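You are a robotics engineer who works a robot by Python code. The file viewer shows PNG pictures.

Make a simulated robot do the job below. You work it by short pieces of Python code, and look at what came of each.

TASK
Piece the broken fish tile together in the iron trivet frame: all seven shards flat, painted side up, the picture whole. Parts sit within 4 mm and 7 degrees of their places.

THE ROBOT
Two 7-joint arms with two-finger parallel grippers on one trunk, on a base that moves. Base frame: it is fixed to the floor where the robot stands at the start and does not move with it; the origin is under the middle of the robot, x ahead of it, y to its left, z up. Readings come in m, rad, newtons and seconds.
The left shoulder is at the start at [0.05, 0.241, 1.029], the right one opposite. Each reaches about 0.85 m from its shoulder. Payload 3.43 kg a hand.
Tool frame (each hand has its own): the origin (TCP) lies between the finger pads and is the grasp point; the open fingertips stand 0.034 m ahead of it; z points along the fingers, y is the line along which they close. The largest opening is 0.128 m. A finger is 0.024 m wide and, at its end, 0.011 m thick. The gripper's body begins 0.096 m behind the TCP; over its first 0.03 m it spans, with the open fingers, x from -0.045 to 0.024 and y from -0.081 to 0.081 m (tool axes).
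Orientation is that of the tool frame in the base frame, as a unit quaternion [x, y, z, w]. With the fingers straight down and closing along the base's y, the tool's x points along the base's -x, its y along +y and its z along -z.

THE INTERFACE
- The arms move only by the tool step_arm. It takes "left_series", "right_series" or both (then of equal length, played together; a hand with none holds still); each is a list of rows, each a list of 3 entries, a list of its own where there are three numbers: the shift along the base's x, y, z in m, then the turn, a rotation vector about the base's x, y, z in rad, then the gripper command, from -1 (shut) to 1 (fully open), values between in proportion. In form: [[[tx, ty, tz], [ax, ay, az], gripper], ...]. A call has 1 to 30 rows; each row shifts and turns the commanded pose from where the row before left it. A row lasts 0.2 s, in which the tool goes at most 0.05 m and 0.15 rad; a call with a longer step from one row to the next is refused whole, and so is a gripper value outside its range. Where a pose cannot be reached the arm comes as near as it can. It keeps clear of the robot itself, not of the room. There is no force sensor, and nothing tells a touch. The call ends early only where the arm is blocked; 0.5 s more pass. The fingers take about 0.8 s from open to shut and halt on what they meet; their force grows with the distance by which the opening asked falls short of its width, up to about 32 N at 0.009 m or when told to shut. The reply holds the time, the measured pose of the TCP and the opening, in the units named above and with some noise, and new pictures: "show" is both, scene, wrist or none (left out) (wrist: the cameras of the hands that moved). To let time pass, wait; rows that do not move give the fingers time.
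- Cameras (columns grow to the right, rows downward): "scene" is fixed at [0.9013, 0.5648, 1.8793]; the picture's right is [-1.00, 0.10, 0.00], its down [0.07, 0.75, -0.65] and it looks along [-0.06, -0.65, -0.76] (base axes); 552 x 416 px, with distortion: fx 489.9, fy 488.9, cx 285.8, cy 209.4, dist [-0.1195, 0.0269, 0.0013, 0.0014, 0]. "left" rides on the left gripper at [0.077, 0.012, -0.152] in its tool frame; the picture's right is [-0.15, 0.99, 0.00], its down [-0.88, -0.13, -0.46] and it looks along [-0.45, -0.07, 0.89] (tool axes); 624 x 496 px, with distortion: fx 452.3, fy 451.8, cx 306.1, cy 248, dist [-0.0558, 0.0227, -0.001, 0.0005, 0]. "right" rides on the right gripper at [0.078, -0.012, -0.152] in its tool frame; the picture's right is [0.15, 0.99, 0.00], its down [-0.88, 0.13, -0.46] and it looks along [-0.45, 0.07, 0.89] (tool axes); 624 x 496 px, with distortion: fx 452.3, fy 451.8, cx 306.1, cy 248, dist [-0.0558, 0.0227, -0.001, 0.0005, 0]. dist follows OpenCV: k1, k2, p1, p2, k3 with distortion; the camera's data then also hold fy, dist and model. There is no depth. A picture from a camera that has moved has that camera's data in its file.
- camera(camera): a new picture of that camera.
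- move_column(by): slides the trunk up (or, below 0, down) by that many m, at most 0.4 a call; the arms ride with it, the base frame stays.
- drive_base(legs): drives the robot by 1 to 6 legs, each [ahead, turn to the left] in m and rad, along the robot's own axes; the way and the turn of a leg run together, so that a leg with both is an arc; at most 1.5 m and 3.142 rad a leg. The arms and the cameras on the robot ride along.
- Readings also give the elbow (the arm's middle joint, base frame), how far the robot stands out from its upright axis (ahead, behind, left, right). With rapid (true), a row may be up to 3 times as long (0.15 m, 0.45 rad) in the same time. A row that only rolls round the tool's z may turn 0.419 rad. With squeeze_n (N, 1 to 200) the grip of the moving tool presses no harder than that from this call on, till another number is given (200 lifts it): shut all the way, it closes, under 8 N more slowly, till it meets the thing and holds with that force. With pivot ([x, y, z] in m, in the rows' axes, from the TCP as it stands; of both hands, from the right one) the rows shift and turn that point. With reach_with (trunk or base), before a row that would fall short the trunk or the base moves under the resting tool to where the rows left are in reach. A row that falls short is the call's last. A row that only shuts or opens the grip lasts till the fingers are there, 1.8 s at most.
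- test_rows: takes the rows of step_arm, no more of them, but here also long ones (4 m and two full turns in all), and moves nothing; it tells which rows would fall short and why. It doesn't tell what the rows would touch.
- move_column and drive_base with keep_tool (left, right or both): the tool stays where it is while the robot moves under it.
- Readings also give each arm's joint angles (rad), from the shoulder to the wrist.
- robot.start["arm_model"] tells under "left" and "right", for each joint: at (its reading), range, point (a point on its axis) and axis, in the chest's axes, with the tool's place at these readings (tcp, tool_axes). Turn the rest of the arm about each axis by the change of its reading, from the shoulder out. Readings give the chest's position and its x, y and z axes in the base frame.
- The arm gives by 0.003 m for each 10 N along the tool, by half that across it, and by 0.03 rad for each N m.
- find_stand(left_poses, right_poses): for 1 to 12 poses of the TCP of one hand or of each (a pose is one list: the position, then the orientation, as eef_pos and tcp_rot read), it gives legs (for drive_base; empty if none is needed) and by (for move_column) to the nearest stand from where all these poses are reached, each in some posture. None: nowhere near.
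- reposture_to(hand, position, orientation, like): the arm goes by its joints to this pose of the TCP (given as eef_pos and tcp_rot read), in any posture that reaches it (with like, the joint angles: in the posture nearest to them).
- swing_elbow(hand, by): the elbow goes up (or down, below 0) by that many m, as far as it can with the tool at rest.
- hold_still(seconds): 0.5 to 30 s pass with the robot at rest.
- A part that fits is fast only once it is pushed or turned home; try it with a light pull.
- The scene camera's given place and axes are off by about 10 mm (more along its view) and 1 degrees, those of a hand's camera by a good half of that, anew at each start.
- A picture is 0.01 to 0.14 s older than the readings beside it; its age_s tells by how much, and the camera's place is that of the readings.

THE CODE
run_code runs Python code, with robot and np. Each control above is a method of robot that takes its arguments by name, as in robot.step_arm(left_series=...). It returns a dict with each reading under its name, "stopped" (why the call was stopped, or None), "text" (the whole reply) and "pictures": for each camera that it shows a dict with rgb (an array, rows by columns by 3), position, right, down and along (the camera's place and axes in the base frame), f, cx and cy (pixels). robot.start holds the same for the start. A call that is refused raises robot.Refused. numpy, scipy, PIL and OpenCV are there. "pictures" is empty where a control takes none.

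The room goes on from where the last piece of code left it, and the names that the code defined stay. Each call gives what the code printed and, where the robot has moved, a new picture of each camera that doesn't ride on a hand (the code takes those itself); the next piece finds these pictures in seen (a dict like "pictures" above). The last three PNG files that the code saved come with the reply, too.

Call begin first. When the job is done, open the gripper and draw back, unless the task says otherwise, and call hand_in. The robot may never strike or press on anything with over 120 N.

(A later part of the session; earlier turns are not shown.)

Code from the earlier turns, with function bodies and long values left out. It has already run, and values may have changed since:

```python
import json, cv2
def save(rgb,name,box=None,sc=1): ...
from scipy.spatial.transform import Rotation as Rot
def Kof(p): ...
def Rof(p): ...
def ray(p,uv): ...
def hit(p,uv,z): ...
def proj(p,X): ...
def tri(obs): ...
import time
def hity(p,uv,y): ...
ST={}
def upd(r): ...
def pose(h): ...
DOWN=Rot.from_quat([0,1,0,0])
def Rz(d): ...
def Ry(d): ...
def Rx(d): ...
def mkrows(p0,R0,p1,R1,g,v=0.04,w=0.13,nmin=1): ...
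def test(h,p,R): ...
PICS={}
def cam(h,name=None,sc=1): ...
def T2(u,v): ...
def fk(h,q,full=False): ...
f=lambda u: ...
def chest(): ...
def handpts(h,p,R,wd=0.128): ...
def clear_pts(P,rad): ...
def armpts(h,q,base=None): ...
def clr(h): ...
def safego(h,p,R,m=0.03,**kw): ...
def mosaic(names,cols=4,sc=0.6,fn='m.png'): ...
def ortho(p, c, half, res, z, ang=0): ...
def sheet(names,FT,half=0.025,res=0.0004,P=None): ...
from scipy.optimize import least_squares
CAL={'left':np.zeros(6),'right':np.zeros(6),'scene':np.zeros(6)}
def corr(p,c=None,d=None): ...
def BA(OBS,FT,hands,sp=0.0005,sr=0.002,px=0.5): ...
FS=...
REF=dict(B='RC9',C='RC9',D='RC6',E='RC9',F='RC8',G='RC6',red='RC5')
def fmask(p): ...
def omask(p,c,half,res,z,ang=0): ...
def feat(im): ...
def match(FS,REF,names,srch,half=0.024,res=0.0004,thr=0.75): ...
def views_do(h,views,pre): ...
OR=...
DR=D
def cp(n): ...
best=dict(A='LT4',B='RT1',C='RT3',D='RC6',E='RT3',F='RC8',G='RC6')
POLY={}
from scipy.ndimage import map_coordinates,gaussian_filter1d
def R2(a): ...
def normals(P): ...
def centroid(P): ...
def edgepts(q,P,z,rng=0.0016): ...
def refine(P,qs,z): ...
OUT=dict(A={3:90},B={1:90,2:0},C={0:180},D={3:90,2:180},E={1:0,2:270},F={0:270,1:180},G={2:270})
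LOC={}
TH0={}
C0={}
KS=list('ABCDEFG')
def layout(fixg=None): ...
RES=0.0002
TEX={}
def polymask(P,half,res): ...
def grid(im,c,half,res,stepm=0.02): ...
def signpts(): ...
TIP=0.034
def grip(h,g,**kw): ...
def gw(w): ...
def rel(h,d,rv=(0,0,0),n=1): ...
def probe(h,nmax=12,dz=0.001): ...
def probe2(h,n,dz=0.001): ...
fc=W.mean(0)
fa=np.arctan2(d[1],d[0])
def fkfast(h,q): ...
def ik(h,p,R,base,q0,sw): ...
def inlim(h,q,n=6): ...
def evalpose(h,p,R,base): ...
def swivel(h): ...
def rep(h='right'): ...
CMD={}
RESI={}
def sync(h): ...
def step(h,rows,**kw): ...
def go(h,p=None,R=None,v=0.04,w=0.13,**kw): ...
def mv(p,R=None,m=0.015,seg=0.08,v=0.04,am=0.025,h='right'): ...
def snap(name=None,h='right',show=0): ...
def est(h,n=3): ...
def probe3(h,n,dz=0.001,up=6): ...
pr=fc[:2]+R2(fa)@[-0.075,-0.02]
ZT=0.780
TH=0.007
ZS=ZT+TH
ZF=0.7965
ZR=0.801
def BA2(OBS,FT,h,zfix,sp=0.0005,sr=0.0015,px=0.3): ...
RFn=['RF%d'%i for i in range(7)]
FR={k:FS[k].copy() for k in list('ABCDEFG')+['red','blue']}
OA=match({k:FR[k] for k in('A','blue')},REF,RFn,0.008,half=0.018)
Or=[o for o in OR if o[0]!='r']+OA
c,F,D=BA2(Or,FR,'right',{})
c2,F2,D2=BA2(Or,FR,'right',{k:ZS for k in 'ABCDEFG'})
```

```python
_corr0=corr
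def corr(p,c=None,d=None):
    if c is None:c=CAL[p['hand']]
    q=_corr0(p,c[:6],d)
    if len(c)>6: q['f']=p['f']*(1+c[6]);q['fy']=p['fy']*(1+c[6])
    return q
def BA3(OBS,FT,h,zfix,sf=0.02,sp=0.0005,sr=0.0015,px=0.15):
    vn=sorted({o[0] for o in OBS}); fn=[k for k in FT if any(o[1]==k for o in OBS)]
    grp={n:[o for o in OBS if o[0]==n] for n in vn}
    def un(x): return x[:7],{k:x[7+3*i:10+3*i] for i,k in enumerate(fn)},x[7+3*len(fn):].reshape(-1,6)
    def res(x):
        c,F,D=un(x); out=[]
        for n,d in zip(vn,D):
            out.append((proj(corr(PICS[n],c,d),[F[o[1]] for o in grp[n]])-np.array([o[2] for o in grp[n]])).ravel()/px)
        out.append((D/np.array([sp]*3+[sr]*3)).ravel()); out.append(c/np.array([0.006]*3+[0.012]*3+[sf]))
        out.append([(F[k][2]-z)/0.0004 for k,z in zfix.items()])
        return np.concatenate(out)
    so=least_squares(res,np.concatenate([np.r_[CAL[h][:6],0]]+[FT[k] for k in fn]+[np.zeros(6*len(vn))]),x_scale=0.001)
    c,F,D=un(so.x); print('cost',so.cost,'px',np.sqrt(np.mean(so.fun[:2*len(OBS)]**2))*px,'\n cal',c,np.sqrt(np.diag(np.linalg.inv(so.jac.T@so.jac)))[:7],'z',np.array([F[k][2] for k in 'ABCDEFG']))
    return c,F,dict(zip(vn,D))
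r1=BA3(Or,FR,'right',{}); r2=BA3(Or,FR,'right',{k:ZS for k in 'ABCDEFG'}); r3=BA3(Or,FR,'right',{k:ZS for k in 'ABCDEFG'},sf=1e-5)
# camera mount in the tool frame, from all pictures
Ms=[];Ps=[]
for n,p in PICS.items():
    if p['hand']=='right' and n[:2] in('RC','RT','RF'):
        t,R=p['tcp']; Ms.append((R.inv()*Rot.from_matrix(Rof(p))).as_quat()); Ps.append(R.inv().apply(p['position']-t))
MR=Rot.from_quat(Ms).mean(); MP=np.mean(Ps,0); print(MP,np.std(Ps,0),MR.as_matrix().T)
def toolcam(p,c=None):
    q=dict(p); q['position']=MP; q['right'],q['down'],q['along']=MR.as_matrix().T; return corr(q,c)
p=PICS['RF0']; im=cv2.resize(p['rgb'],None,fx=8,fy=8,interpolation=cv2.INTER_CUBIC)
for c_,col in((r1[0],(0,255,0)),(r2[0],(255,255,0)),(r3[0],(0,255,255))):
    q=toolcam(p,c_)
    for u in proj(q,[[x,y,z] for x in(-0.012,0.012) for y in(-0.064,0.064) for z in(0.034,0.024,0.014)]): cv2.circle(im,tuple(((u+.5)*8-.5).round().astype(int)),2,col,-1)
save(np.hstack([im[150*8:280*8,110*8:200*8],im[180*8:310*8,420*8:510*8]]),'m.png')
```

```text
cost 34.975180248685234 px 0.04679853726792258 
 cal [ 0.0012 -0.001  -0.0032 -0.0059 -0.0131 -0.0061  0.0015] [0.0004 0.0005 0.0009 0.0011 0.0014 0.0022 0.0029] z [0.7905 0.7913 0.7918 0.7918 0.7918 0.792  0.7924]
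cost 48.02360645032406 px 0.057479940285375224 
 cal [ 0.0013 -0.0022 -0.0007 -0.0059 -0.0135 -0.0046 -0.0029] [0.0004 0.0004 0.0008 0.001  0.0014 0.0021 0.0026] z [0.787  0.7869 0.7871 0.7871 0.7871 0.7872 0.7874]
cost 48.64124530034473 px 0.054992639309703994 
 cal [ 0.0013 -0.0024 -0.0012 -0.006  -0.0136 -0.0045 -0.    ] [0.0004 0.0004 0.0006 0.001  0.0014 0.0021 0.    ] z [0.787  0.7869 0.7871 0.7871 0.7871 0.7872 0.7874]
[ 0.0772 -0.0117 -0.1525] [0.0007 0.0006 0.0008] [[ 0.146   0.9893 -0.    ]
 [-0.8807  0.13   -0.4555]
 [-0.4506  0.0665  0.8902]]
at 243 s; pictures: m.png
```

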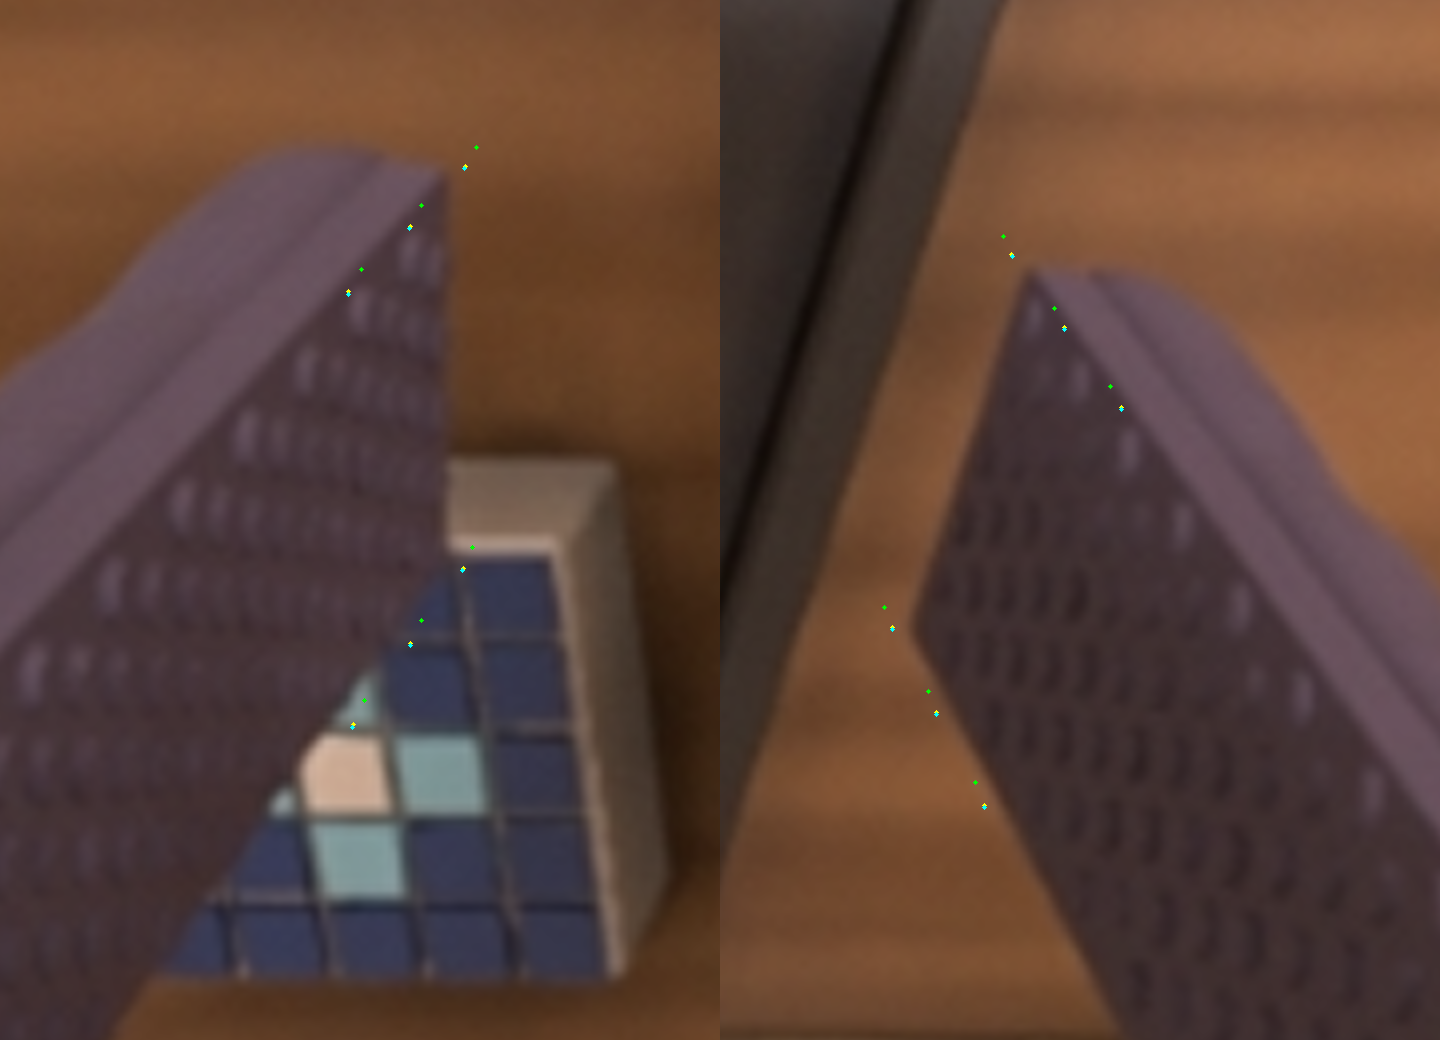

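```python
CAL['right']=r1[0][:6].copy(); CAL['right']=c.copy(); DR.update(D); FS.update(F); DV=0.0037
qs=[cp(o[0]) for o in OA if o[1]=='A']; PA=refine(POLY['A'],qs,FS['A'][2]); PA=refine(PA,qs,FS['A'][2]); print(np.linalg.norm(np.roll(PA,-1,0)-PA,axis=1)*1000); POLY['A']=PA
for k in 'BCDEFG': POLY[k]=refine(POLY[k],[cp(o[0]) for o in Or if o[1]==k and PICS[o[0]]['position'][2]<1.16],FS[k][2])
for k in POLY:
    N=normals(POLY[k]); w=np.linalg.norm(np.roll(POLY[k],-1,0)-POLY[k],axis=1)
    TH0[k]=np.angle(sum(np.exp(1j*(np.arctan2(N[i,1],N[i,0])-np.radians(d)))*w[i] for i,d in OUT[k].items())); C0[k]=centroid(POLY[k]); LOC[k]=(POLY[k]-C0[k])@R2(TH0[k])
TP,TA=layout(1.0); best['A']='RF6'
SAMP={}
for k in KS:
    LOC[k]=LOC[k]@R2(TA[k]).T; TH0[k]-=TA[k]
    TEX[k]=ortho(cp(best[k]),C0[k],0.05,RES,FS[k][2],TH0[k]+np.pi/2)
    m=cv2.erode(polymask(LOC[k],0.05,RES),cv2.getStructuringElement(cv2.MORPH_ELLIPSE,(9,9)))>0
    vv,uu=np.nonzero(m[::3,::3]); vv*=3;uu*=3
    SAMP[k]=(np.c_[(uu-249.5)*RES,-(vv-249.5)*RES],cv2.GaussianBlur(TEX[k],(0,0),1.0)[vv,uu].astype(float))
def fproj(q,X):
    Y=(X-q['position'])@Rof(q); x=Y[:,0]/Y[:,2];y=Y[:,1]/Y[:,2];r2=x*x+y*y;k1,k2,p1,p2,k3=q['dist']; k=1+k1*r2+k2*r2*r2
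    return np.c_[(x*k+2*p1*x*y+p2*(r2+2*x*x))*q['f']+q['cx'],(y*k+p1*(r2+2*y*y)+2*p2*x*y)*q['fy']+q['cy']]
def handmask(p,wd):
    q=toolcam(p); m=np.full(p['rgb'].shape[:2],255,np.uint8)
    for sg in(-1,1):
        for zs,th in(((0.031,-0.005),0.012),((0.0,-0.09),0.019)):
            X=np.array([[x,sg*(wd/2+y),z] for x in(-0.013,0.0135) for y in(-0.0008,th) for z in zs])
            cv2.fillConvexPoly(m,cv2.convexHull(fproj(q,X).round().astype(np.int32)),0)
    cv2.fillPoly(m,[np.array([(0,354),(624,426),(624,496),(0,496)],np.int32)],0); return m
def snap(name=None,h='right',show=0):
    upd(robot.hold_still(seconds=0.5)); p=cam(h); p['est']=est(h); p['wd']=ST[h+'_gripper_width']
    if name: PICS[name]=p
    if show: save(p['rgb'],'v_%s.png'%name,sc=show)
    return p
def locate(p,k,c,th,z,free=False,srch=0.0,q=None):
    # pose of shard k (centre, angle) on the plane z; free: also height and tilt
    q=q or corr(p); L,T=SAMP[k]; hm=handmask(p,p.get('wd',0.128)) if p['hand']=='right' else fmask(p)
    def pts(x):
        xy=L@R2(x[2]).T; zz=np.full(len(L),z) if len(x)==3 else x[3]+xy@x[4:6]
        return fproj(q,np.c_[xy+x[:2],zz])
    def vis(x):
        uv=pts(x); ok=(uv[:,0]>2)&(uv[:,0]<621)&(uv[:,1]>2)&(uv[:,1]<493); i=np.clip(uv.round().astype(int),0,[623,495]); return ok&(hm[i[:,1],i[:,0]]>0)
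    def resid(x,im,ok,Tt):
        uv=pts(x)[ok]; V=np.stack([map_coordinates(im[...,j],[uv[:,1],uv[:,0]],order=1,mode='nearest') for j in range(3)],1)
        A=np.c_[V,np.ones(len(V)),L[ok]*30]; return (A@np.linalg.lstsq(A,Tt[ok],rcond=None)[0]-Tt[ok]).ravel()
    x=np.r_[c[:2],th]; im0=p['rgb'].astype('f4')
    if vis(x).mean()<0.3: return None
    if srch:
        im=cv2.GaussianBlur(im0,(0,0),2); bestc=None
        for dx in np.arange(-srch,srch+1e-6,0.002):
            for dy in np.arange(-srch,srch+1e-6,0.002):
                for dt in(-0.1,0,0.1):
                    x1=x+[dx,dy,dt]; ok=vis(x1)&(np.arange(len(L))%7==0)
                    if ok.sum()<100: continue
                    s_=np.mean(resid(x1,im,ok,T)**2)/T[ok].var(0).mean()
                    if bestc is None or s_<bestc[0]: bestc=(s_,x1)
        x=bestc[1]
    for sg in(3,1.5,0):
        im=cv2.GaussianBlur(im0,(0,0),sg) if sg else im0; ok=vis(x)
        if ok.mean()<0.25: return None
        if sg: ok=ok&(np.arange(len(L))%3==0)
        if free and not sg: x=np.r_[x,z,0,0]
        xs=np.array([1e-3,1e-3,0.03,3e-3,0.05,0.05])[:len(x)]; x00=x.copy()
        so=least_squares(lambda d:resid(x00+d*xs,im,ok,T),np.zeros(len(x)),diff_step=None,jac=lambda d:np.stack([(resid(x00+(d+e*0.05)*xs,im,ok,T)-resid(x00+(d-e*0.05)*xs,im,ok,T))/0.1 for e in np.eye(len(d))],1),max_nfev=25,xtol=1e-4,ftol=1e-5); x=x00+so.x*xs
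    return dict(c=x[:2],th=x[2],x=x,err=np.sqrt(np.mean(so.fun**2)/T[ok].var(0).mean()),vis=ok.mean())
def fmt(o): return 'none' if o is None else 'c %s th %.2f err %.2f vis %.2f'%(o['c'],np.degrees(o['th']),o['err'],o['vis'])+(' z %.4f tilt %s'%(o['x'][3],np.degrees(o['x'][4:]).round(1)) if len(o['x'])>3 else '')
t0=time.time()
for n in RFn: print(n,fmt(locate(PICS[n],'A',C0['A']+0.002,TH0['A']+0.05,ZS+DV)),'|',fmt(locate(PICS[n],'A',C0['A'],TH0['A'],ZS+DV,free=True)))
print(time.time()-t0,C0['A'],np.degrees(TH0['A']))
def findframe(p,c,a,z=None,rng=0.004,q=None,size=None):
    z=z or ZR+DV; q=q or corr(p); hm=handmask(p,p.get('wd',0.128)); im=p['rgb'].astype('f4'); rb=im[...,0]-0.5*im[...,2]; rows=[]
    s_=np.arange(-rng-0.001,rng+0.001,0.0001)
    for j in range(4):
        n=R2(a+j*np.pi/2)[:,0]; d=np.array([-n[1],n[0]]); zz=z
        if (q['position'][:2]-c[:2])@n>0.074: continue
        for t in np.linspace(-0.066,0.066,34):
            c_=c[:2]+n*0.074+d*t; uv=fproj(q,np.c_[c_+np.outer(s_,n),np.full(len(s_),zz)])
            if uv.min()<2 or uv[:,0].max()>620 or uv[:,1].max()>490 or hm[uv[:,1].astype(int),uv[:,0].astype(int)].min()==0: continue
            v=map_coordinates(rb,[uv[:,1],uv[:,0]],order=1); g=gaussian_filter1d(v,3,order=1); i=10+np.argmax(g[10:-10])
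            if g[i]>1.0: rows.append((j,*n,t,s_[i]))
    rows=np.array(rows); A=np.c_[rows[:,1:3],-rows[:,3],np.ones(len(rows))]; b=rows[:,4]
    so=least_squares(lambda x:np.r_[(A@x-b)*1000/0.15,x[:2]*100,(x[3]-(size or 0))*(1e5 if size is not None else 100)],np.zeros(4),loss='cauchy',x_scale=0.001)
    return c[:2]+so.x[:2],a+so.x[2],so.x[3],np.bincount(rows[:,0].astype(int),minlength=4)
for n in RFn:
    o=findframe(PICS[n],fc,fa,q=cp(n)); print(n,o[0],np.degrees(o[1]).round(2),round(o[2]*1000,2),o[3])
```

```text
[62.8988 35.7053 56.8317 57.3952]
g,m [1.1453 1.1454] rms 0.13741525428422993 [ 0.475  -0.3025 -0.0398  0.1704 -0.0965 -0.0101  0.1028]
RF0 c [ 0.9294 -0.2023] th 1.37 err 0.16 vis 1.00 | c [ 0.9294 -0.2022] th 1.43 err 0.16 vis 1.00 z 0.7906 tilt [0.  0.8]
RF1 none | none
RF2 c [ 0.9288 -0.2022] th 1.45 err 0.19 vis 0.50 | c [ 0.9288 -0.2018] th 1.11 err 0.18 vis 0.50 z 0.7912 tilt [-0.7  1.1]
RF3 c [ 0.9288 -0.2011] th 1.32 err 0.18 vis 1.00 | c [ 0.9287 -0.2021] th 1.26 err 0.17 vis 1.00 z 0.7891 tilt [-0.2  0.1]
RF4 c [ 0.9297 -0.2028] th 1.38 err 0.16 vis 1.00 | c [ 0.9296 -0.2032] th 1.29 err 0.16 vis 1.00 z 0.7899 tilt [-0.3  0. ]
RF5 c [ 0.9284 -0.203 ] th 1.43 err 0.17 vis 1.00 | c [ 0.9284 -0.2029] th 1.23 err 0.17 vis 1.00 z 0.7911 tilt [-0.6  0.3]
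RF6 c [ 0.9284 -0.2012] th 1.44 err 0.03 vis 1.00 | c [ 0.9286 -0.2014] th 1.45 err 0.02 vis 1.00 z 0.7899 tilt [-0.  0.]
7.715741872787476 [ 0.9289 -0.2022] 1.4556394740622105
RF0 [ 1.0047 -0.0816] -8.6 -0.18 [15 24  0 32]
RF1 [ 1.0049 -0.0818] -8.57 -0.29 [17 29  0 20]
RF2 [ 1.0049 -0.0813] -8.58 -0.34 [20 33  0 18]
RF3 [ 1.0053 -0.0806] -8.58 -0.24 [ 8 17 31 28]
RF4 [ 1.0059 -0.081 ] -8.55 -0.01 [ 6  0 32 24]
RF5 [ 1.0049 -0.0811] -8.54 -0.23 [ 9 25  0 30]
RF6 [ 1.0062 -0.0804] -8.55 -2.0 [19 19  0  0]
at 243 s; pictures: none, as the robot has not moved
```

```python
FC=np.array([1.0051,-0.0812]); FA=np.radians(-8.57)
def grasp_local(k,pair,side,off=0.0):
    # centre of the grasp and tool yaw, in the shard's axes; off: shift toward the camera
    P=LOC[k]; N=normals(P); i,j=pair,pair+2; ax=N[i]-N[j]; ax/=np.linalg.norm(ax); fw=np.array([ax[1],-ax[0]])*side
    ax=np.array([-fw[1],fw[0]]); s0=-off
    def ys(s_): return [((P[e]@N[e])-s_*(fw@N[e]))/(ax@N[e]) for e in(i,j)]
    y=ys(s0); w=[abs(np.diff(ys(s0+d))[0]) for d in(-0.012,0.012)]
    rng=[max(min(P[e]@fw,P[(e+1)%4]@fw) for e in(i,j)),min(max(P[e]@fw,P[(e+1)%4]@fw) for e in(i,j))]
    return fw*s0+ax*np.mean(y),np.arctan2(fw[1],fw[0]),w,rng
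def wrap(d): return (d+180)%360-180
def hc(xy,yaw,z,wd=0.08): return min(clear_pts(*handpts('right',np.r_[xy,z],Rz(yaw)*DOWN,wd)).values())
for k in KS:
    for pair in(0,1):
        for side in(1,-1):
            g,ya,w,rng=grasp_local(k,pair,side)
            py=wrap(np.degrees(TH0[k]+ya)); s_='%s e%d/%d %+d w %s rng %s pick yaw %4.0f clr %6.3f |'%(k,pair,pair+2,side,np.round(np.array(w)*1000),np.round(np.array(rng)*1000),py,hc(C0[k]+R2(TH0[k])@g,py,ZT+TIP))
            for n in(-1,0,1,2):
                ps=FA+n*np.pi/2; yy=wrap(np.degrees(ps+ya)); s_+=' n%d: %4.0f %6.3f'%(n,yy,hc(FC+R2(ps)@(TP[k]+g),yy,0.804+TIP))
            print(s_)
```

```text
A e0/2 +1 w [52. 43.] rng [-27.  29.] pick yaw  -88 clr  0.039 | n-1:  172 -0.048 n0:  -98  0.011 n1:   -8  0.067 n2:   82  0.022
A e0/2 -1 w [43. 52.] rng [-29.  27.] pick yaw   92 clr  0.039 | n-1:   -8  0.007 n0:   82  0.008 n1:  172  0.030 n2:  -98  0.025
A e1/3 +1 w [61. 57.] rng [-20.  16.] pick yaw  177 clr  0.068 | n-1:   77 -0.023 n0:  167 -0.015 n1: -103  0.054 n2:  -13  0.047
A e1/3 -1 w [57. 61.] rng [-16.  20.] pick yaw   -3 clr  0.043 | n-1: -103 -0.019 n0:  -13  0.033 n1:   77  0.049 n2:  167 -0.002
B e0/2 +1 w [43. 39.] rng [-30.  33.] pick yaw  -84 clr  0.010 | n-1:  -14  0.014 n0:   76 -0.037 n1:  166  0.016 n2: -104  0.067
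B e0/2 -1 w [39. 43.] rng [-33.  30.] pick yaw   96 clr  0.012 | n-1:  166 -0.033 n0: -104 -0.032 n1:  -14  0.064 n2:   76  0.062
B e1/3 +1 w [64. 68.] rng [-18.  17.] pick yaw -174 clr -0.013 | n-1: -104 -0.008 n0:  -14 -0.011 n1:   76  0.039 n2:  166  0.042
B e1/3 -1 w [68. 64.] rng [-17.  18.] pick yaw    6 clr  0.043 | n-1:   76 -0.013 n0:  166 -0.059 n1: -104  0.043 n2:  -14  0.056
C e0/2 +1 w [60. 55.] rng [-18.  13.] pick yaw -108 clr -0.004 | n-1:   -2  0.052 n0:   88  0.058 n1:  178 -0.011 n2:  -92 -0.018
C e0/2 -1 w [55. 60.] rng [-13.  18.] pick yaw   72 clr -0.010 | n-1:  178 -0.006 n0:  -92  0.058 n1:   -2  0.048 n2:   88 -0.019
C e1/3 +1 w [46. 37.] rng [-26.  28.] pick yaw  156 clr -0.029 | n-1:  -98  0.020 n0:   -8  0.064 n1:   82  0.014 n2:  172 -0.049
C e1/3 -1 w [37. 46.] rng [-28.  26.] pick yaw  -24 clr  0.005 | n-1:   82  0.017 n0:  172  0.031 n1:  -98  0.016 n2:   -8  0.006
D e0/2 +1 w [40. 44.] rng [-25.  19.] pick yaw  -86 clr  0.026 | n-1:  177 -0.054 n0:  -93  0.058 n1:   -3  0.060 n2:   87 -0.020
D e0/2 -1 w [44. 40.] rng [-19.  25.] pick yaw   94 clr -0.031 | n-1:   -3  0.004 n0:   87  0.057 n1:  177  0.037 n2:  -93 -0.019
D e1/3 +1 w [53. 49.] rng [-13.  20.] pick yaw  174 clr -0.004 | n-1:   77 -0.034 n0:  167  0.029 n1: -103  0.064 n2:  -13  0.002
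D e1/3 -1 w [49. 53.] rng [-20.  13.] pick yaw   -6 clr -0.006 | n-1: -103 -0.029 n0:  -13  0.077 n1:   77  0.060 n2:  167 -0.046
E e0/2 +1 w [66. 62.] rng [-6. 14.] pick yaw -106 clr  0.080 | n-1: -103  0.059 n0:  -13 -0.005 n1:   77 -0.029 n2:  167  0.035
E e0/2 -1 w [62. 66.] rng [-14.   6.] pick yaw   74 clr  0.036 | n-1:   77  0.054 n0:  167 -0.053 n1: -103 -0.024 n2:  -13  0.076
E e1/3 +1 w [34. 29.] rng [-26.  33.] pick yaw  174 clr  0.062 | n-1:  176  0.030 n0:  -94 -0.025 n1:   -4  0.011 n2:   86  0.063
E e1/3 -1 w [29. 34.] rng [-33.  26.] pick yaw   -6 clr  0.060 | n-1:   -4  0.066 n0:   86 -0.027 n1:  176 -0.048 n2:  -94  0.065
F e0/2 +1 w [40. 36.] rng [-28.  34.] pick yaw -146 clr  0.028 | n-1:   87  0.061 n0:  177  0.029 n1:  -93 -0.023 n2:   -3  0.012
F e0/2 -1 w [36. 40.] rng [-34.  28.] pick yaw   34 clr  0.036 | n-1:  -93  0.062 n0:   -3  0.067 n1:   87 -0.024 n2:  177 -0.046
F e1/3 +1 w [70. 64.] rng [-14.  17.] pick yaw  125 clr  0.030 | n-1:   -2  0.070 n0:   88  0.059 n1:  178 -0.051 n2:  -92 -0.020
F e1/3 -1 w [64. 70.] rng [-17.  14.] pick yaw  -55 clr  0.036 | n-1:  178  0.034 n0:  -92  0.060 n1:   -2  0.007 n2:   88 -0.020
G e0/2 +1 w [72. 68.] rng [-6.  9.] pick yaw  -83 clr -0.018 | n-1: -103  0.051 n0:  -13  0.029 n1:   77 -0.020 n2:  167  0.001
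G e0/2 -1 w [68. 72.] rng [-9.  6.] pick yaw   97 clr  0.038 | n-1:   77  0.046 n0:  167 -0.019 n1: -103 -0.016 n2:  -13  0.050
G e1/3 +1 w [35. 33.] rng [-29.  34.] pick yaw -157 clr  0.017 | n-1: -177  0.024 n0:  -87  0.008 n1:    3  0.018 n2:   93  0.031
G e1/3 -1 w [33. 35.] rng [-34.  29.] pick yaw   23 clr  0.013 | n-1:    3  0.073 n0:   93  0.009 n1: -177 -0.039 n2:  -87  0.029
at 243 s; pictures: none, as the robot has not moved
```

```python
def yawof(R): f_=-R.as_matrix()[:,0]; return np.degrees(np.arctan2(f_[1],f_[0]))
def q7(): return ST['right_joint angles'][6]
def turn_to(yaw,p=None,dq=0.0,**kw):
    p0,R0=est('right'); y0=yawof(R0); d=wrap(yaw-y0); p=p0 if p is None else np.array(p)
    d=min((d,d-360,d+360),key=lambda e:abs(q7()+dq-np.radians(e)))
    if abs(q7()+dq-np.radians(d))>2.95: raise Exception('wrist limit')
    n=max(1,int(np.ceil(abs(d)/90)))
    for i in range(1,n+1): mv(p0+(p-p0)*i/n,y0+d*i/n,**kw)
def elbow(target=30):
    sw=swivel('right')
    if sw<target-8:
        _,_,_,_,pts=armpts('right',ST['right_joint angles']); S,E,W=pts[1],pts[3],pts[5]; u=(W-S)/np.linalg.norm(W-S); rad=np.linalg.norm((E-S)-u*((E-S)@u))
        upd(robot.swing_elbow(hand='right',by=float(rad*(np.sin(np.radians(target))-np.sin(np.radians(sw)))))); sync('right')
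ZC=0.885
def corridor(y1,yaw):
    p0,_=est('right'); n=int(np.ceil(abs(y1-p0[1])/0.12))
    for i in range(1,n+1):
        elbow(); mv([0.96,p0[1]+(y1-p0[1])*i/n,ZC],yaw)
grip('right',gw(0.09))
elbow(); mv([0.96,-0.22,ZC],-70); rep()
corridor(-0.45,-70); rep(); corridor(-0.65,-90); rep()
snap('t',show=1.3);
```

```text
[ 0.9605 -0.2206  0.8863] sw 23.8 arm [0.121, 0.097, 0.288] hand [0.073, 0.054, 0.547] [1.752, 0.674, -2.143, 1.756, -1.503, 1.094, -0.545] cz 1.2232
[ 0.9596 -0.4508  0.886 ] sw 14.7 arm [0.089, 0.096, 0.112] hand [0.072, 0.056, 0.317] [1.848, 1.386, -2.197, 1.916, -1.642, 1.22, -1.042] cz 1.2171
[ 0.9594 -0.6515  0.8857] sw 36.0 arm [0.152, 0.099, 0.091] hand [0.122, 0.067, 0.134] [0.051, 1.824, -0.67, 1.583, -1.271, 0.97, -1.391] cz 1.2199
at 261 s; pictures: scene, v_t.png
```

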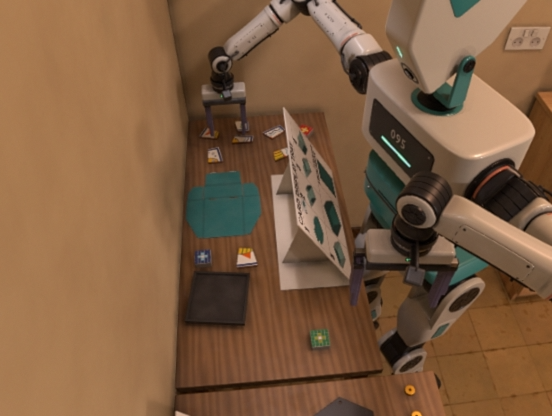

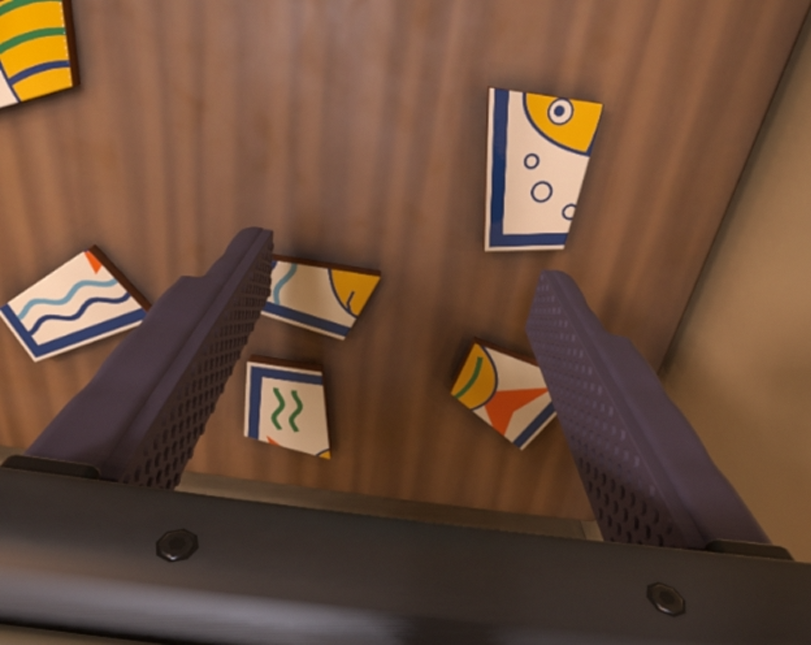

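```python
SH={k:(C0[k].copy(),TH0[k]) for k in KS}
def gpose(k,G):
    g,ya,w,_=grasp_local(k,*G); c_,th=SH[k]; return c_+R2(th)@g,np.degrees(th+ya),max(w)
def see(k,z=None,name=None,show=0,srch=0.0):
    p=snap(name,show=show); o=locate(p,k,SH[k][0],SH[k][1],z or ZS+DV+0.0004,srch=srch); print(k,fmt(o),'moved',None if o is None else (o['c']-SH[k][0])*1000)
    if o is None or o['err']>0.4: raise Exception('lost')
    SH[k]=(o['c'],o['th']); return p
G=(1,1,0.0); k='F'
xy,yw,w=gpose(k,G); print(xy,yw,w)
mv([0.90,-0.68,ZC]); rep(); turn_to(yw+60); rep()
mv([0.86,-0.70,ZC],yw); rep(); mv([*xy,0.86],yw); rep()
see(k,name='t',show=1.3);
```

```text
[ 0.8046 -0.719 ] 125.08196290021364 0.06961835832485785
[ 0.9016 -0.6802  0.8839] sw 50.7 arm [0.15, 0.157, 0.098] hand [0.088, 0.124, 0.106] [0.148, 1.995, -0.993, 1.712, -1.11, 0.759, -1.525] cz 1.2199
[ 0.9015 -0.6791  0.8853] sw 62.1 arm [0.149, 0.156, 0.109] hand [0.097, 0.096, 0.074] [-0.126, 2.08, -0.881, 1.71, -0.881, 0.635, -0.178] cz 1.2199
[ 0.8596 -0.7006  0.8839] sw 76.5 arm [0.153, 0.199, 0.087] hand [0.137, 0.161, 0.049] [-0.213, 2.19, -1.033, 1.775, -0.518, 0.471, 0.517] cz 1.2199
[ 0.8053 -0.7197  0.86  ] sw 79.1 arm [0.157, 0.254, 0.068] hand [0.13, 0.216, 0.03] [-0.082, 2.136, -1.26, 1.822, -0.511, 0.367, 0.386] cz 1.2199
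F c [ 0.8069 -0.7179] th 28.37 err 0.16 vis 1.00 moved [0.7514 0.0415]
at 270 s; pictures: scene, v_t.png
```

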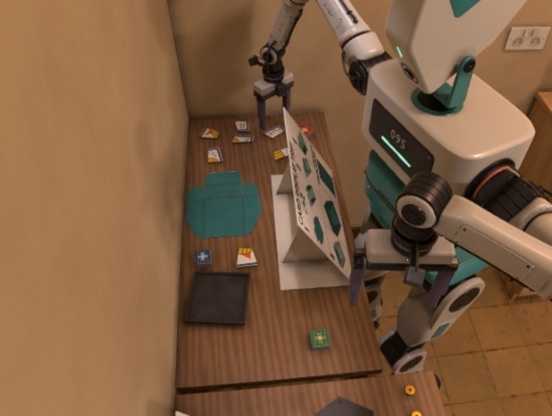

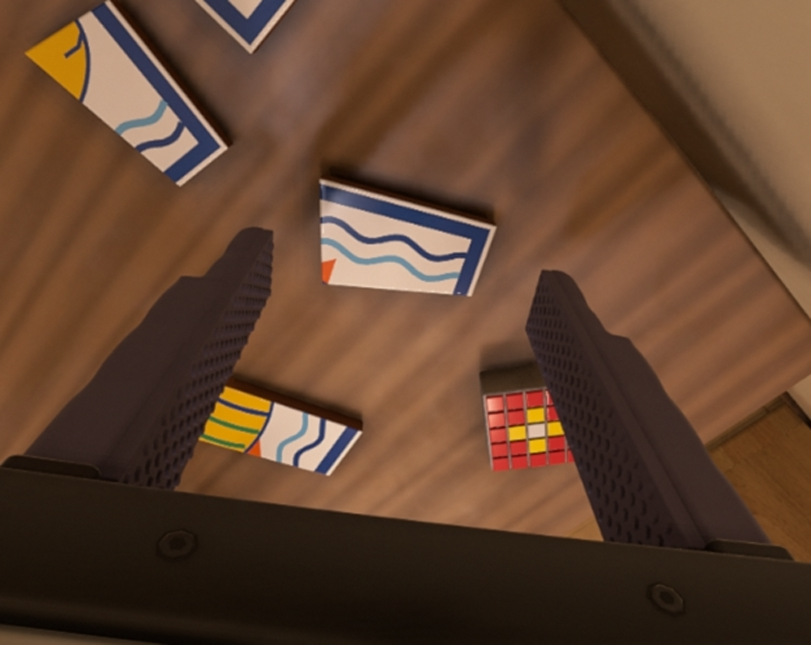

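```python
def vcam(p):
    q=dict(p); q['position']=DOWN.apply(MP); q['right'],q['down'],q['along']=(DOWN*MR).as_matrix().T; return corr(q)
HELD={}
def inhand(p,free=False):
    H_=HELD; o=locate(p,H_['k'],H_['c'],H_['th'],H_['z'],free=free,q=vcam(p)); return o
def zavg(n=3):
    return est('right',n)[0][2]
def descend(k,G,hg=0.003,z0=ZT):
    xy,yw,w=gpose(k,G); mv([*xy,z0+0.018+TIP],yw,v=0.02,m=0.006)
    see(k); xy,yw,w=gpose(k,G); mv([*xy,z0+0.009+TIP],yw,v=0.02,m=0.006)
    mv([*xy,z0+hg+0.002+TIP],yw,v=0.01,m=0.006); mv([*xy,z0+hg+TIP],yw,v=0.01,m=0.006)
    print('tip height',(pose('right')[0][2]-TIP-z0)*1000,(zavg()-TIP-z0)*1000,'tilt',np.degrees(pose('right')[1].as_matrix()[:2,2]))
def take(k,G,z0=ZT,sq=15):
    zt=zavg(); grip('right',-1,squeeze_n=sq); p=snap('g0'); g,ya,w,_=grasp_local(k,*G)
    HELD.clear(); HELD.update(k=k,c=R2(-ya)@(-g),th=-ya,z=z0+TH+DV+0.0003-zt,hg=zt-TIP-z0,G=G)
    print('width',ST['right_gripper_width'],w,'want',HELD['c'],np.degrees(HELD['th']))
    o=inhand(p); print('shut ',fmt(o)); HELD.update(c=o['c'],th=o['th']); print('      ',fmt(inhand(p,True)))
    rel('right',[0,0,0.02],n=3); p=snap('g1',show=1.3); o=inhand(p); print('lifted',fmt(o),ST['right_gripper_width']); print('      ',fmt(inhand(p,True)),'z expected',HELD['z']); HELD.update(c=o['c'],th=o['th'])
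descend(k,G); take(k,G); rep()
```

```text
F c [ 0.8057 -0.7188] th 28.44 err 0.15 vis 1.00 moved [-1.1829 -0.924 ]
tip height 3.9999999999998925 3.7195532523834895 tilt [-0.1579 -0.3055]
width 0.0686 [np.float64(0.06961835832485785), np.float64(0.06398750701219304)] want [ 0.     -0.0019] -96.63879760870206
shut  c [ 0.0013 -0.0022] th -97.15 err 0.19 vis 0.99
       c [ 0.0013 -0.0022] th -97.12 err 0.19 vis 0.99 z -0.0267 tilt [0.3 0. ]
lifted c [ 0.0013 -0.0022] th -97.15 err 0.19 vis 0.99 0.0686
       c [ 0.0013 -0.0022] th -97.11 err 0.19 vis 0.99 z -0.0268 tilt [0.3 0.1] z expected -0.02671955325238351
[ 0.8047 -0.7206  0.8376] sw 80.3 arm [0.15, 0.254, 0.07] hand [0.135, 0.216, 0.03] [-0.148, 2.082, -1.222, 1.796, -0.531, 0.323, 0.414] cz 1.2199
at 277 s; pictures: scene, v_g1.png
```

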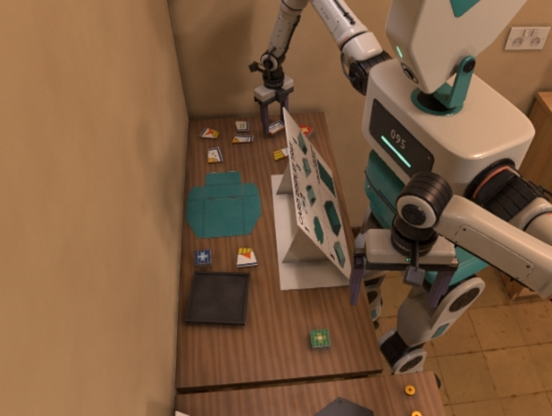

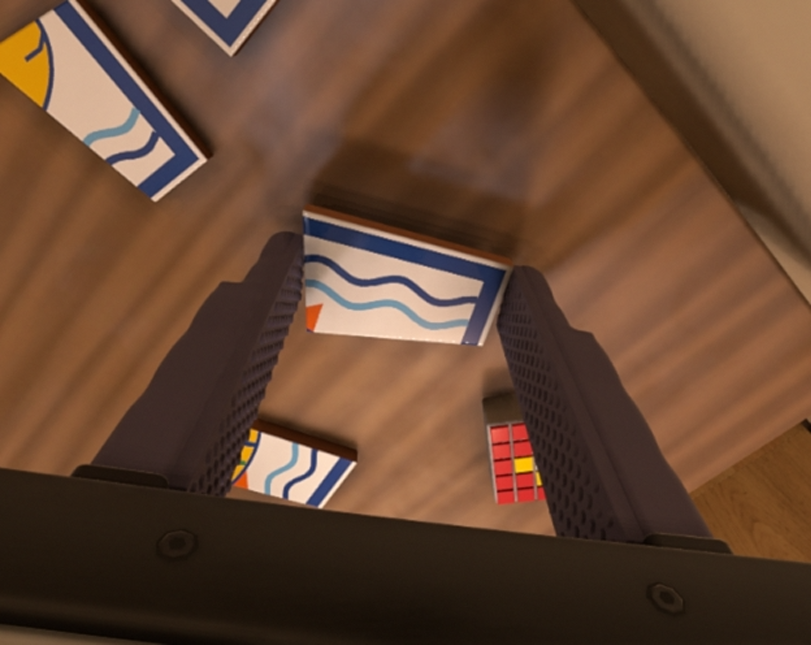

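```python
mv([0.82,-0.71,0.87]); mv([0.90,-0.68,ZC]); turn_to(-120); mv([0.96,-0.65,ZC],-80); rep()
print(fmt(inhand(snap())))
p0,R0=pose('right')
print(robot.test_rows(right_series=mkrows(p0,R0,[0.96,-0.1,ZC],Rz(-60)*DOWN,-1,0.03))['text'])
base=np.r_[ST['chest position'],ST['robot x, y, heading'][2]]
for y in(-0.65,-0.6,-0.55,-0.5,-0.45,-0.4):
    out=[]
    for sw in(10,20,30,45):
        q=ik('right',[0.96,y,ZC],Rz(-80)*DOWN,base,[2.0,1.2,-2.2,1.7,-1.6,1.2,-1],np.radians(sw)); P,rad,*_=armpts('right',q,base); out.append((q[:3].round(2).tolist(),clear_pts(P,rad)['sign'],clear_pts(P,rad)['wy']))
    print(y,out)
```

```text
[ 0.9601 -0.6483  0.8876] sw 36.1 arm [0.15, 0.099, 0.091] hand [0.11, 0.059, 0.131] [0.045, 1.827, -0.663, 1.592, -1.274, 0.972, -1.557] cz 1.2199
c [ 0.0012 -0.0022] th -97.15 err 0.18 vis 0.99
every row is in reach
-0.65 [([1.81, 1.72, -2.09], 0.137, 0.072), ([4.06, 1.44, -4.46], 0.144, 0.076), ([3.39, 1.38, -3.93], 0.148, 0.084), ([2.96, 1.23, -3.7], 0.154, 0.105)]
-0.6 [([1.84, 1.68, -2.12], 0.114, 0.076), ([3.71, 1.46, -4.12], 0.12, 0.08), ([3.14, 1.36, -3.68], 0.126, 0.09), ([2.84, 1.19, -3.56], 0.131, 0.116)]
-0.55 [([2.11, 1.62, -2.41], 0.095, 0.083), ([3.05, 1.47, -3.46], 0.103, 0.089), ([2.84, 1.34, -3.36], 0.11, 0.101), ([2.69, 1.14, -3.39], 0.117, 0.129)]
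-0.5 [([1.21, 1.52, -1.52], 0.083, 0.094), ([2.41, 1.42, -2.82], 0.095, 0.101), ([2.54, 1.29, -3.05], 0.104, 0.115), ([2.54, 1.08, -3.22], 0.113, 0.148)]
-0.45 [([1.46, 1.41, -1.77], 0.081, 0.111), ([2.07, 1.33, -2.47], 0.095, 0.12), ([2.3, 1.21, -2.8], 0.107, 0.136), ([2.4, 1.0, -3.05], 0.117, 0.171)]
-0.4 [([1.51, 1.28, -1.83], 0.085, 0.134), ([1.9, 1.21, -2.3], 0.102, 0.145), ([2.13, 1.1, -2.61], 0.113, 0.163), ([2.28, 0.91, -2.89], 0.119, 0.2)]
at 286 s; pictures: scene
```

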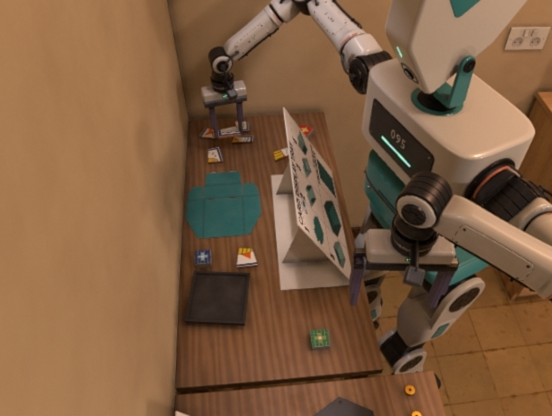

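```python
ZC=0.90
mv([0.96,-0.65,ZC])
for y in np.arange(-0.61,-0.2,0.04):
    mv([0.96,y,ZC],-80,am=0.05); rep()
```

```text
[ 0.9592 -0.6081  0.8995] sw 33.0 arm [0.137, 0.099, 0.093] hand [0.1, 0.06, 0.172] [0.019, 1.841, -0.567, 1.709, -1.34, 1.012, -1.4] cz 1.2199
[ 0.9603 -0.5701  0.9011] sw 29.0 arm [0.125, 0.096, 0.095] hand [0.083, 0.059, 0.21] [-0.063, 1.817, -0.419, 1.785, -1.41, 1.058, -1.262] cz 1.2164
[ 0.9608 -0.5298  0.9009] sw 19.2 arm [0.108, 0.096, 0.092] hand [0.072, 0.058, 0.249] [-0.173, 1.705, -0.192, 1.85, -1.534, 1.182, -1.126] cz 1.2165
[ 0.9613 -0.4892  0.903 ] sw -6.6 arm [0.065, 0.096, 0.098] hand [0.073, 0.058, 0.29] [0.084, 1.358, -0.182, 1.902, -1.799, 1.552, -1.033] cz 1.2141
[ 0.9604 -0.4523  0.8998] sw -15.4 arm [0.04, 0.097, 0.116] hand [0.072, 0.059, 0.326] [0.258, 1.218, -0.293, 1.93, -1.894, 1.67, -0.955] cz 1.2146
Traceback (most recent call last):
  File "code45", line 5, in <module>
    mv([0.96,y,ZC],-80,am=0.05); rep()
    ~~^^^^^^^^^^^^^^^^^^^^^^^^^
  File "code34", line 40, in mv
    if c['sign']<am+0.01 or min(c['wx'],c['wy'])<min(am,m+0.005): rep(h); raise Exception('arm near')
                                                                          ^^^^^^^^^^^^^^^^^^^^^^^^^^^
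Exception: arm near
at 290 s; pictures: scene
```

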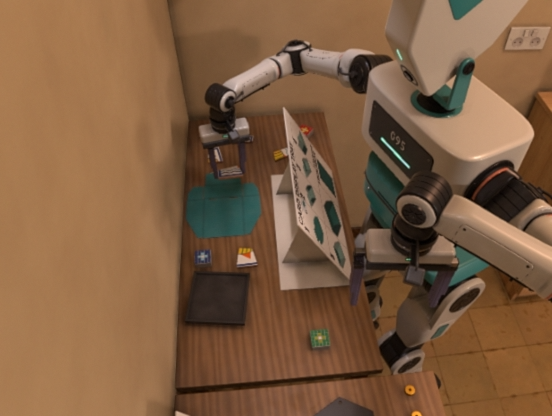

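```python
rel('right',[0,0,0.04],n=2); rep()
upd(robot.swing_elbow(hand='right',by=0.08)); sync('right'); rep()
mv([0.96,-0.41,0.93],am=0.05); rep()
elbow(); rep()
for y in(-0.36,-0.30,-0.22): mv([0.96,y,0.92],am=0.05); rep()
elbow(35); rep()
print(fmt(inhand(snap('t',show=1.3))))
```

```text
[ 0.9585 -0.4518  0.9396] sw -16.8 arm [0.062, 0.099, 0.114] hand [0.071, 0.061, 0.327] [0.328, 1.251, -0.264, 1.963, -1.82, 1.754, -0.932] cz 1.2145
[ 0.9593 -0.4524  0.9392] sw 0.3 arm [0.101, 0.097, 0.102] hand [0.072, 0.06, 0.326] [1.002, 1.443, -1.114, 1.955, -1.672, 1.494, -0.895] cz 1.2218
[ 0.9601 -0.4092  0.9284] sw -3.1 arm [0.085, 0.097, 0.121] hand [0.072, 0.059, 0.37] [1.005, 1.323, -1.115, 1.963, -1.728, 1.531, -0.784] cz 1.2217
[ 0.9611 -0.4103  0.9288] sw 22.4 arm [0.132, 0.097, 0.14] hand [0.073, 0.058, 0.368] [2.248, 1.206, -2.569, 1.965, -1.484, 1.159, -0.771] cz 1.2189
[ 0.9596 -0.361   0.9202] sw 21.3 arm [0.13, 0.099, 0.168] hand [0.071, 0.059, 0.418] [2.014, 1.103, -2.332, 1.958, -1.517, 1.164, -0.627] cz 1.2193
[ 0.9586 -0.299   0.9212] sw 18.9 arm [0.133, 0.099, 0.208] hand [0.07, 0.06, 0.48] [1.852, 0.956, -2.136, 1.916, -1.525, 1.203, -0.49] cz 1.2194
[ 0.959  -0.2212  0.9195] sw 19.9 arm [0.137, 0.098, 0.275] hand [0.07, 0.06, 0.558] [1.785, 0.717, -2.059, 1.796, -1.482, 1.197, -0.374] cz 1.2196
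[ 0.9589 -0.2211  0.9192] sw 34.2 arm [0.137, 0.097, 0.302] hand [0.07, 0.06, 0.558] [1.979, 0.606, -2.34, 1.796, -1.314, 1.002, -0.412] cz 1.2212
c [ 0.0011 -0.0022] th -97.05 err 0.20 vis 0.99
at 300 s; pictures: scene, v_t.png
```

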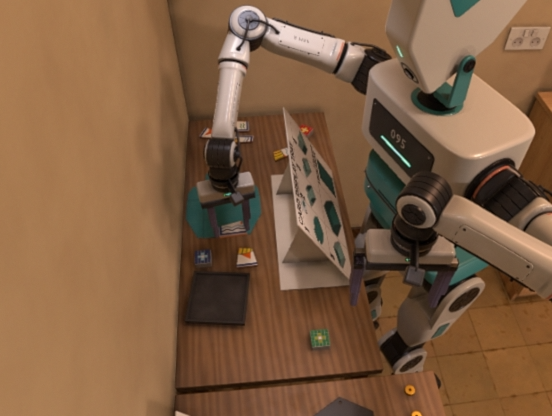

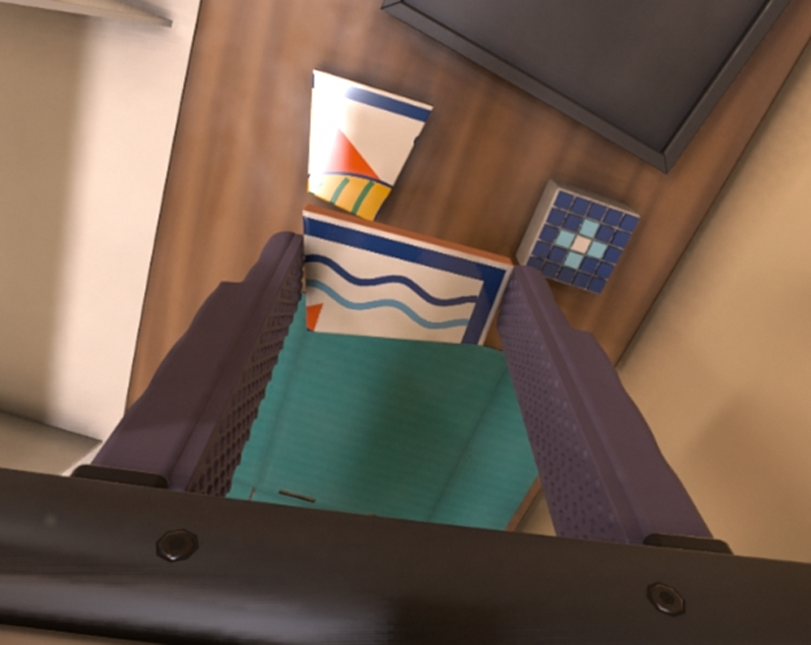

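```python
def findframe(p,c,a,hb=0.010,rng=0.003,q=None,size=-0.0002,dbg=False):
    z=ZR+DV; q=q or corr(p); hm=handmask(p,p.get('wd',0.128)); im=p['rgb'].astype('f4'); rb=im[...,0]-1.0*im[...,2]; rows=[]
    s_=np.arange(-rng-0.001,rng+0.001,0.0001)
    for j in range(4):
        n=R2(a+j*np.pi/2)[:,0]; d=np.array([-n[1],n[0]]); zz=z; out=(q['position'][:2]-c[:2])@n>0.074
        if out: zz=z-hb
        for t in np.linspace(-0.066,0.066,45):
            c_=c[:2]+n*0.074+d*t; uv=fproj(q,np.c_[c_+np.outer(s_,n),np.full(len(s_),zz)])
            if uv.min()<2 or uv[:,0].max()>620 or uv[:,1].max()>490 or hm[uv[:,1].astype(int),uv[:,0].astype(int)].min()==0: continue
            v=map_coordinates(rb,[uv[:,1],uv[:,0]],order=1); g=gaussian_filter1d(v,3,order=1); i=10+np.argmax(g[10:-10])
            if g[i]>0.6 and v[:10].mean()<32: rows.append((j,*n,t,s_[i],out))
    rows=np.array(rows); A=np.c_[rows[:,1:3],-rows[:,3],np.ones(len(rows))]; b=rows[:,4]
    if dbg: print([(j,int(rows[rows[:,0]==j][0,5]),int((rows[:,0]==j).sum()),round(np.median(b[rows[:,0]==j])*1000,2)) for j in range(4) if (rows[:,0]==j).any()])
    so=least_squares(lambda x:np.r_[(A@x-b)*1000/0.15,x[:2]*100,(x[3]-size)*1e4*3],np.zeros(4),loss='cauchy',x_scale=0.001)
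    return c[:2]+so.x[:2],a+so.x[2],so.x[3],np.bincount(rows[:,0].astype(int),minlength=4)
for n in RFn: findframe(PICS[n],FC,FA,q=cp(n),dbg=True)
BIAS=dict(F=(-0.5,-0.5),E=(0.5,-0.5),D=(-0.5,0.5),B=(0.5,0.5),A=(0,0.5),C=(-0.5,0),G=(0,-0.2))
def target(k,fc=None,fa=None):
    fc=FC if fc is None else fc; fa=FA if fa is None else fa; ps=fa-np.pi/2
    return fc+R2(ps)@(TP[k]+np.array(BIAS[k])/1000),ps
def toolfor(c_,th):
    yw=th-HELD['th']; return c_-R2(yw)@HELD['c'],np.degrees(yw)
xy,yw=toolfor(*target('F')); print(xy,wrap(yw))
turn_to(yw,[0.96,-0.15,0.90]); mv([*xy,0.87],yw); rep()
mv([*xy,ZF+HELD['hg']+0.016+TIP],yw,v=0.02); rep()
p=snap('t',show=2); print(findframe(p,FC,FA,dbg=True),FC,FA); print(fmt(inhand(p)))
```

```text
[(0, 0, 37, np.float64(-0.6)), (1, 0, 45, np.float64(-0.8)), (2, 1, 45, np.float64(-0.8)), (3, 0, 45, np.float64(-0.0))]
[(0, 0, 37, np.float64(-0.5)), (1, 0, 40, np.float64(-0.9)), (2, 1, 45, np.float64(-0.6)), (3, 0, 29, np.float64(-0.0))]
[(0, 0, 30, np.float64(-0.7)), (1, 0, 43, np.float64(-0.5)), (2, 1, 41, np.float64(-1.0)), (3, 0, 45, np.float64(-0.4))]
[(0, 0, 31, np.float64(-0.2)), (1, 0, 24, np.float64(0.2)), (2, 0, 41, np.float64(-0.5)), (3, 0, 44, np.float64(-1.0))]
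[(0, 0, 17, np.float64(0.5)), (2, 0, 44, np.float64(-1.0)), (3, 0, 45, np.float64(-0.5))]
[(0, 0, 30, np.float64(-0.6)), (1, 0, 34, np.float64(-0.3)), (2, 1, 33, np.float64(-0.7)), (3, 0, 45, np.float64(-0.4))]
[(0, 0, 27, np.float64(-1.2)), (1, 0, 27, np.float64(-1.1)), (2, 1, 45, np.float64(0.2)), (3, 1, 45, np.float64(-0.0))]
[ 0.9608 -0.0406] -1.422392847882719
[ 0.9613 -0.0424  0.8695] sw 23.4 arm [0.113, 0.095, 0.38] hand [0.056, 0.094, 0.713] [1.597, 0.122, -2.039, 1.203, -1.363, 1.148, -1.737] cz 1.2244
[ 0.9597 -0.0399  0.8492] sw 23.3 arm [0.103, 0.095, 0.381] hand [0.063, 0.095, 0.716] [1.557, 0.108, -2.051, 1.171, -1.382, 1.121, -1.742] cz 1.2242
[(1, 0, 31, np.float64(-0.4)), (2, 1, 44, np.float64(-0.9)), (3, 0, 38, np.float64(-0.75))]
(array([ 1.0052, -0.0811]), np.float64(-0.14778657137033122), np.float64(-0.0006053476732292217), array([ 0, 31, 44, 38])) [ 1.0051 -0.0812] -0.14957471689591403
c [ 0.0011 -0.0022] th -97.09 err 0.19 vis 0.99
at 306 s; pictures: scene, v_t.png
```

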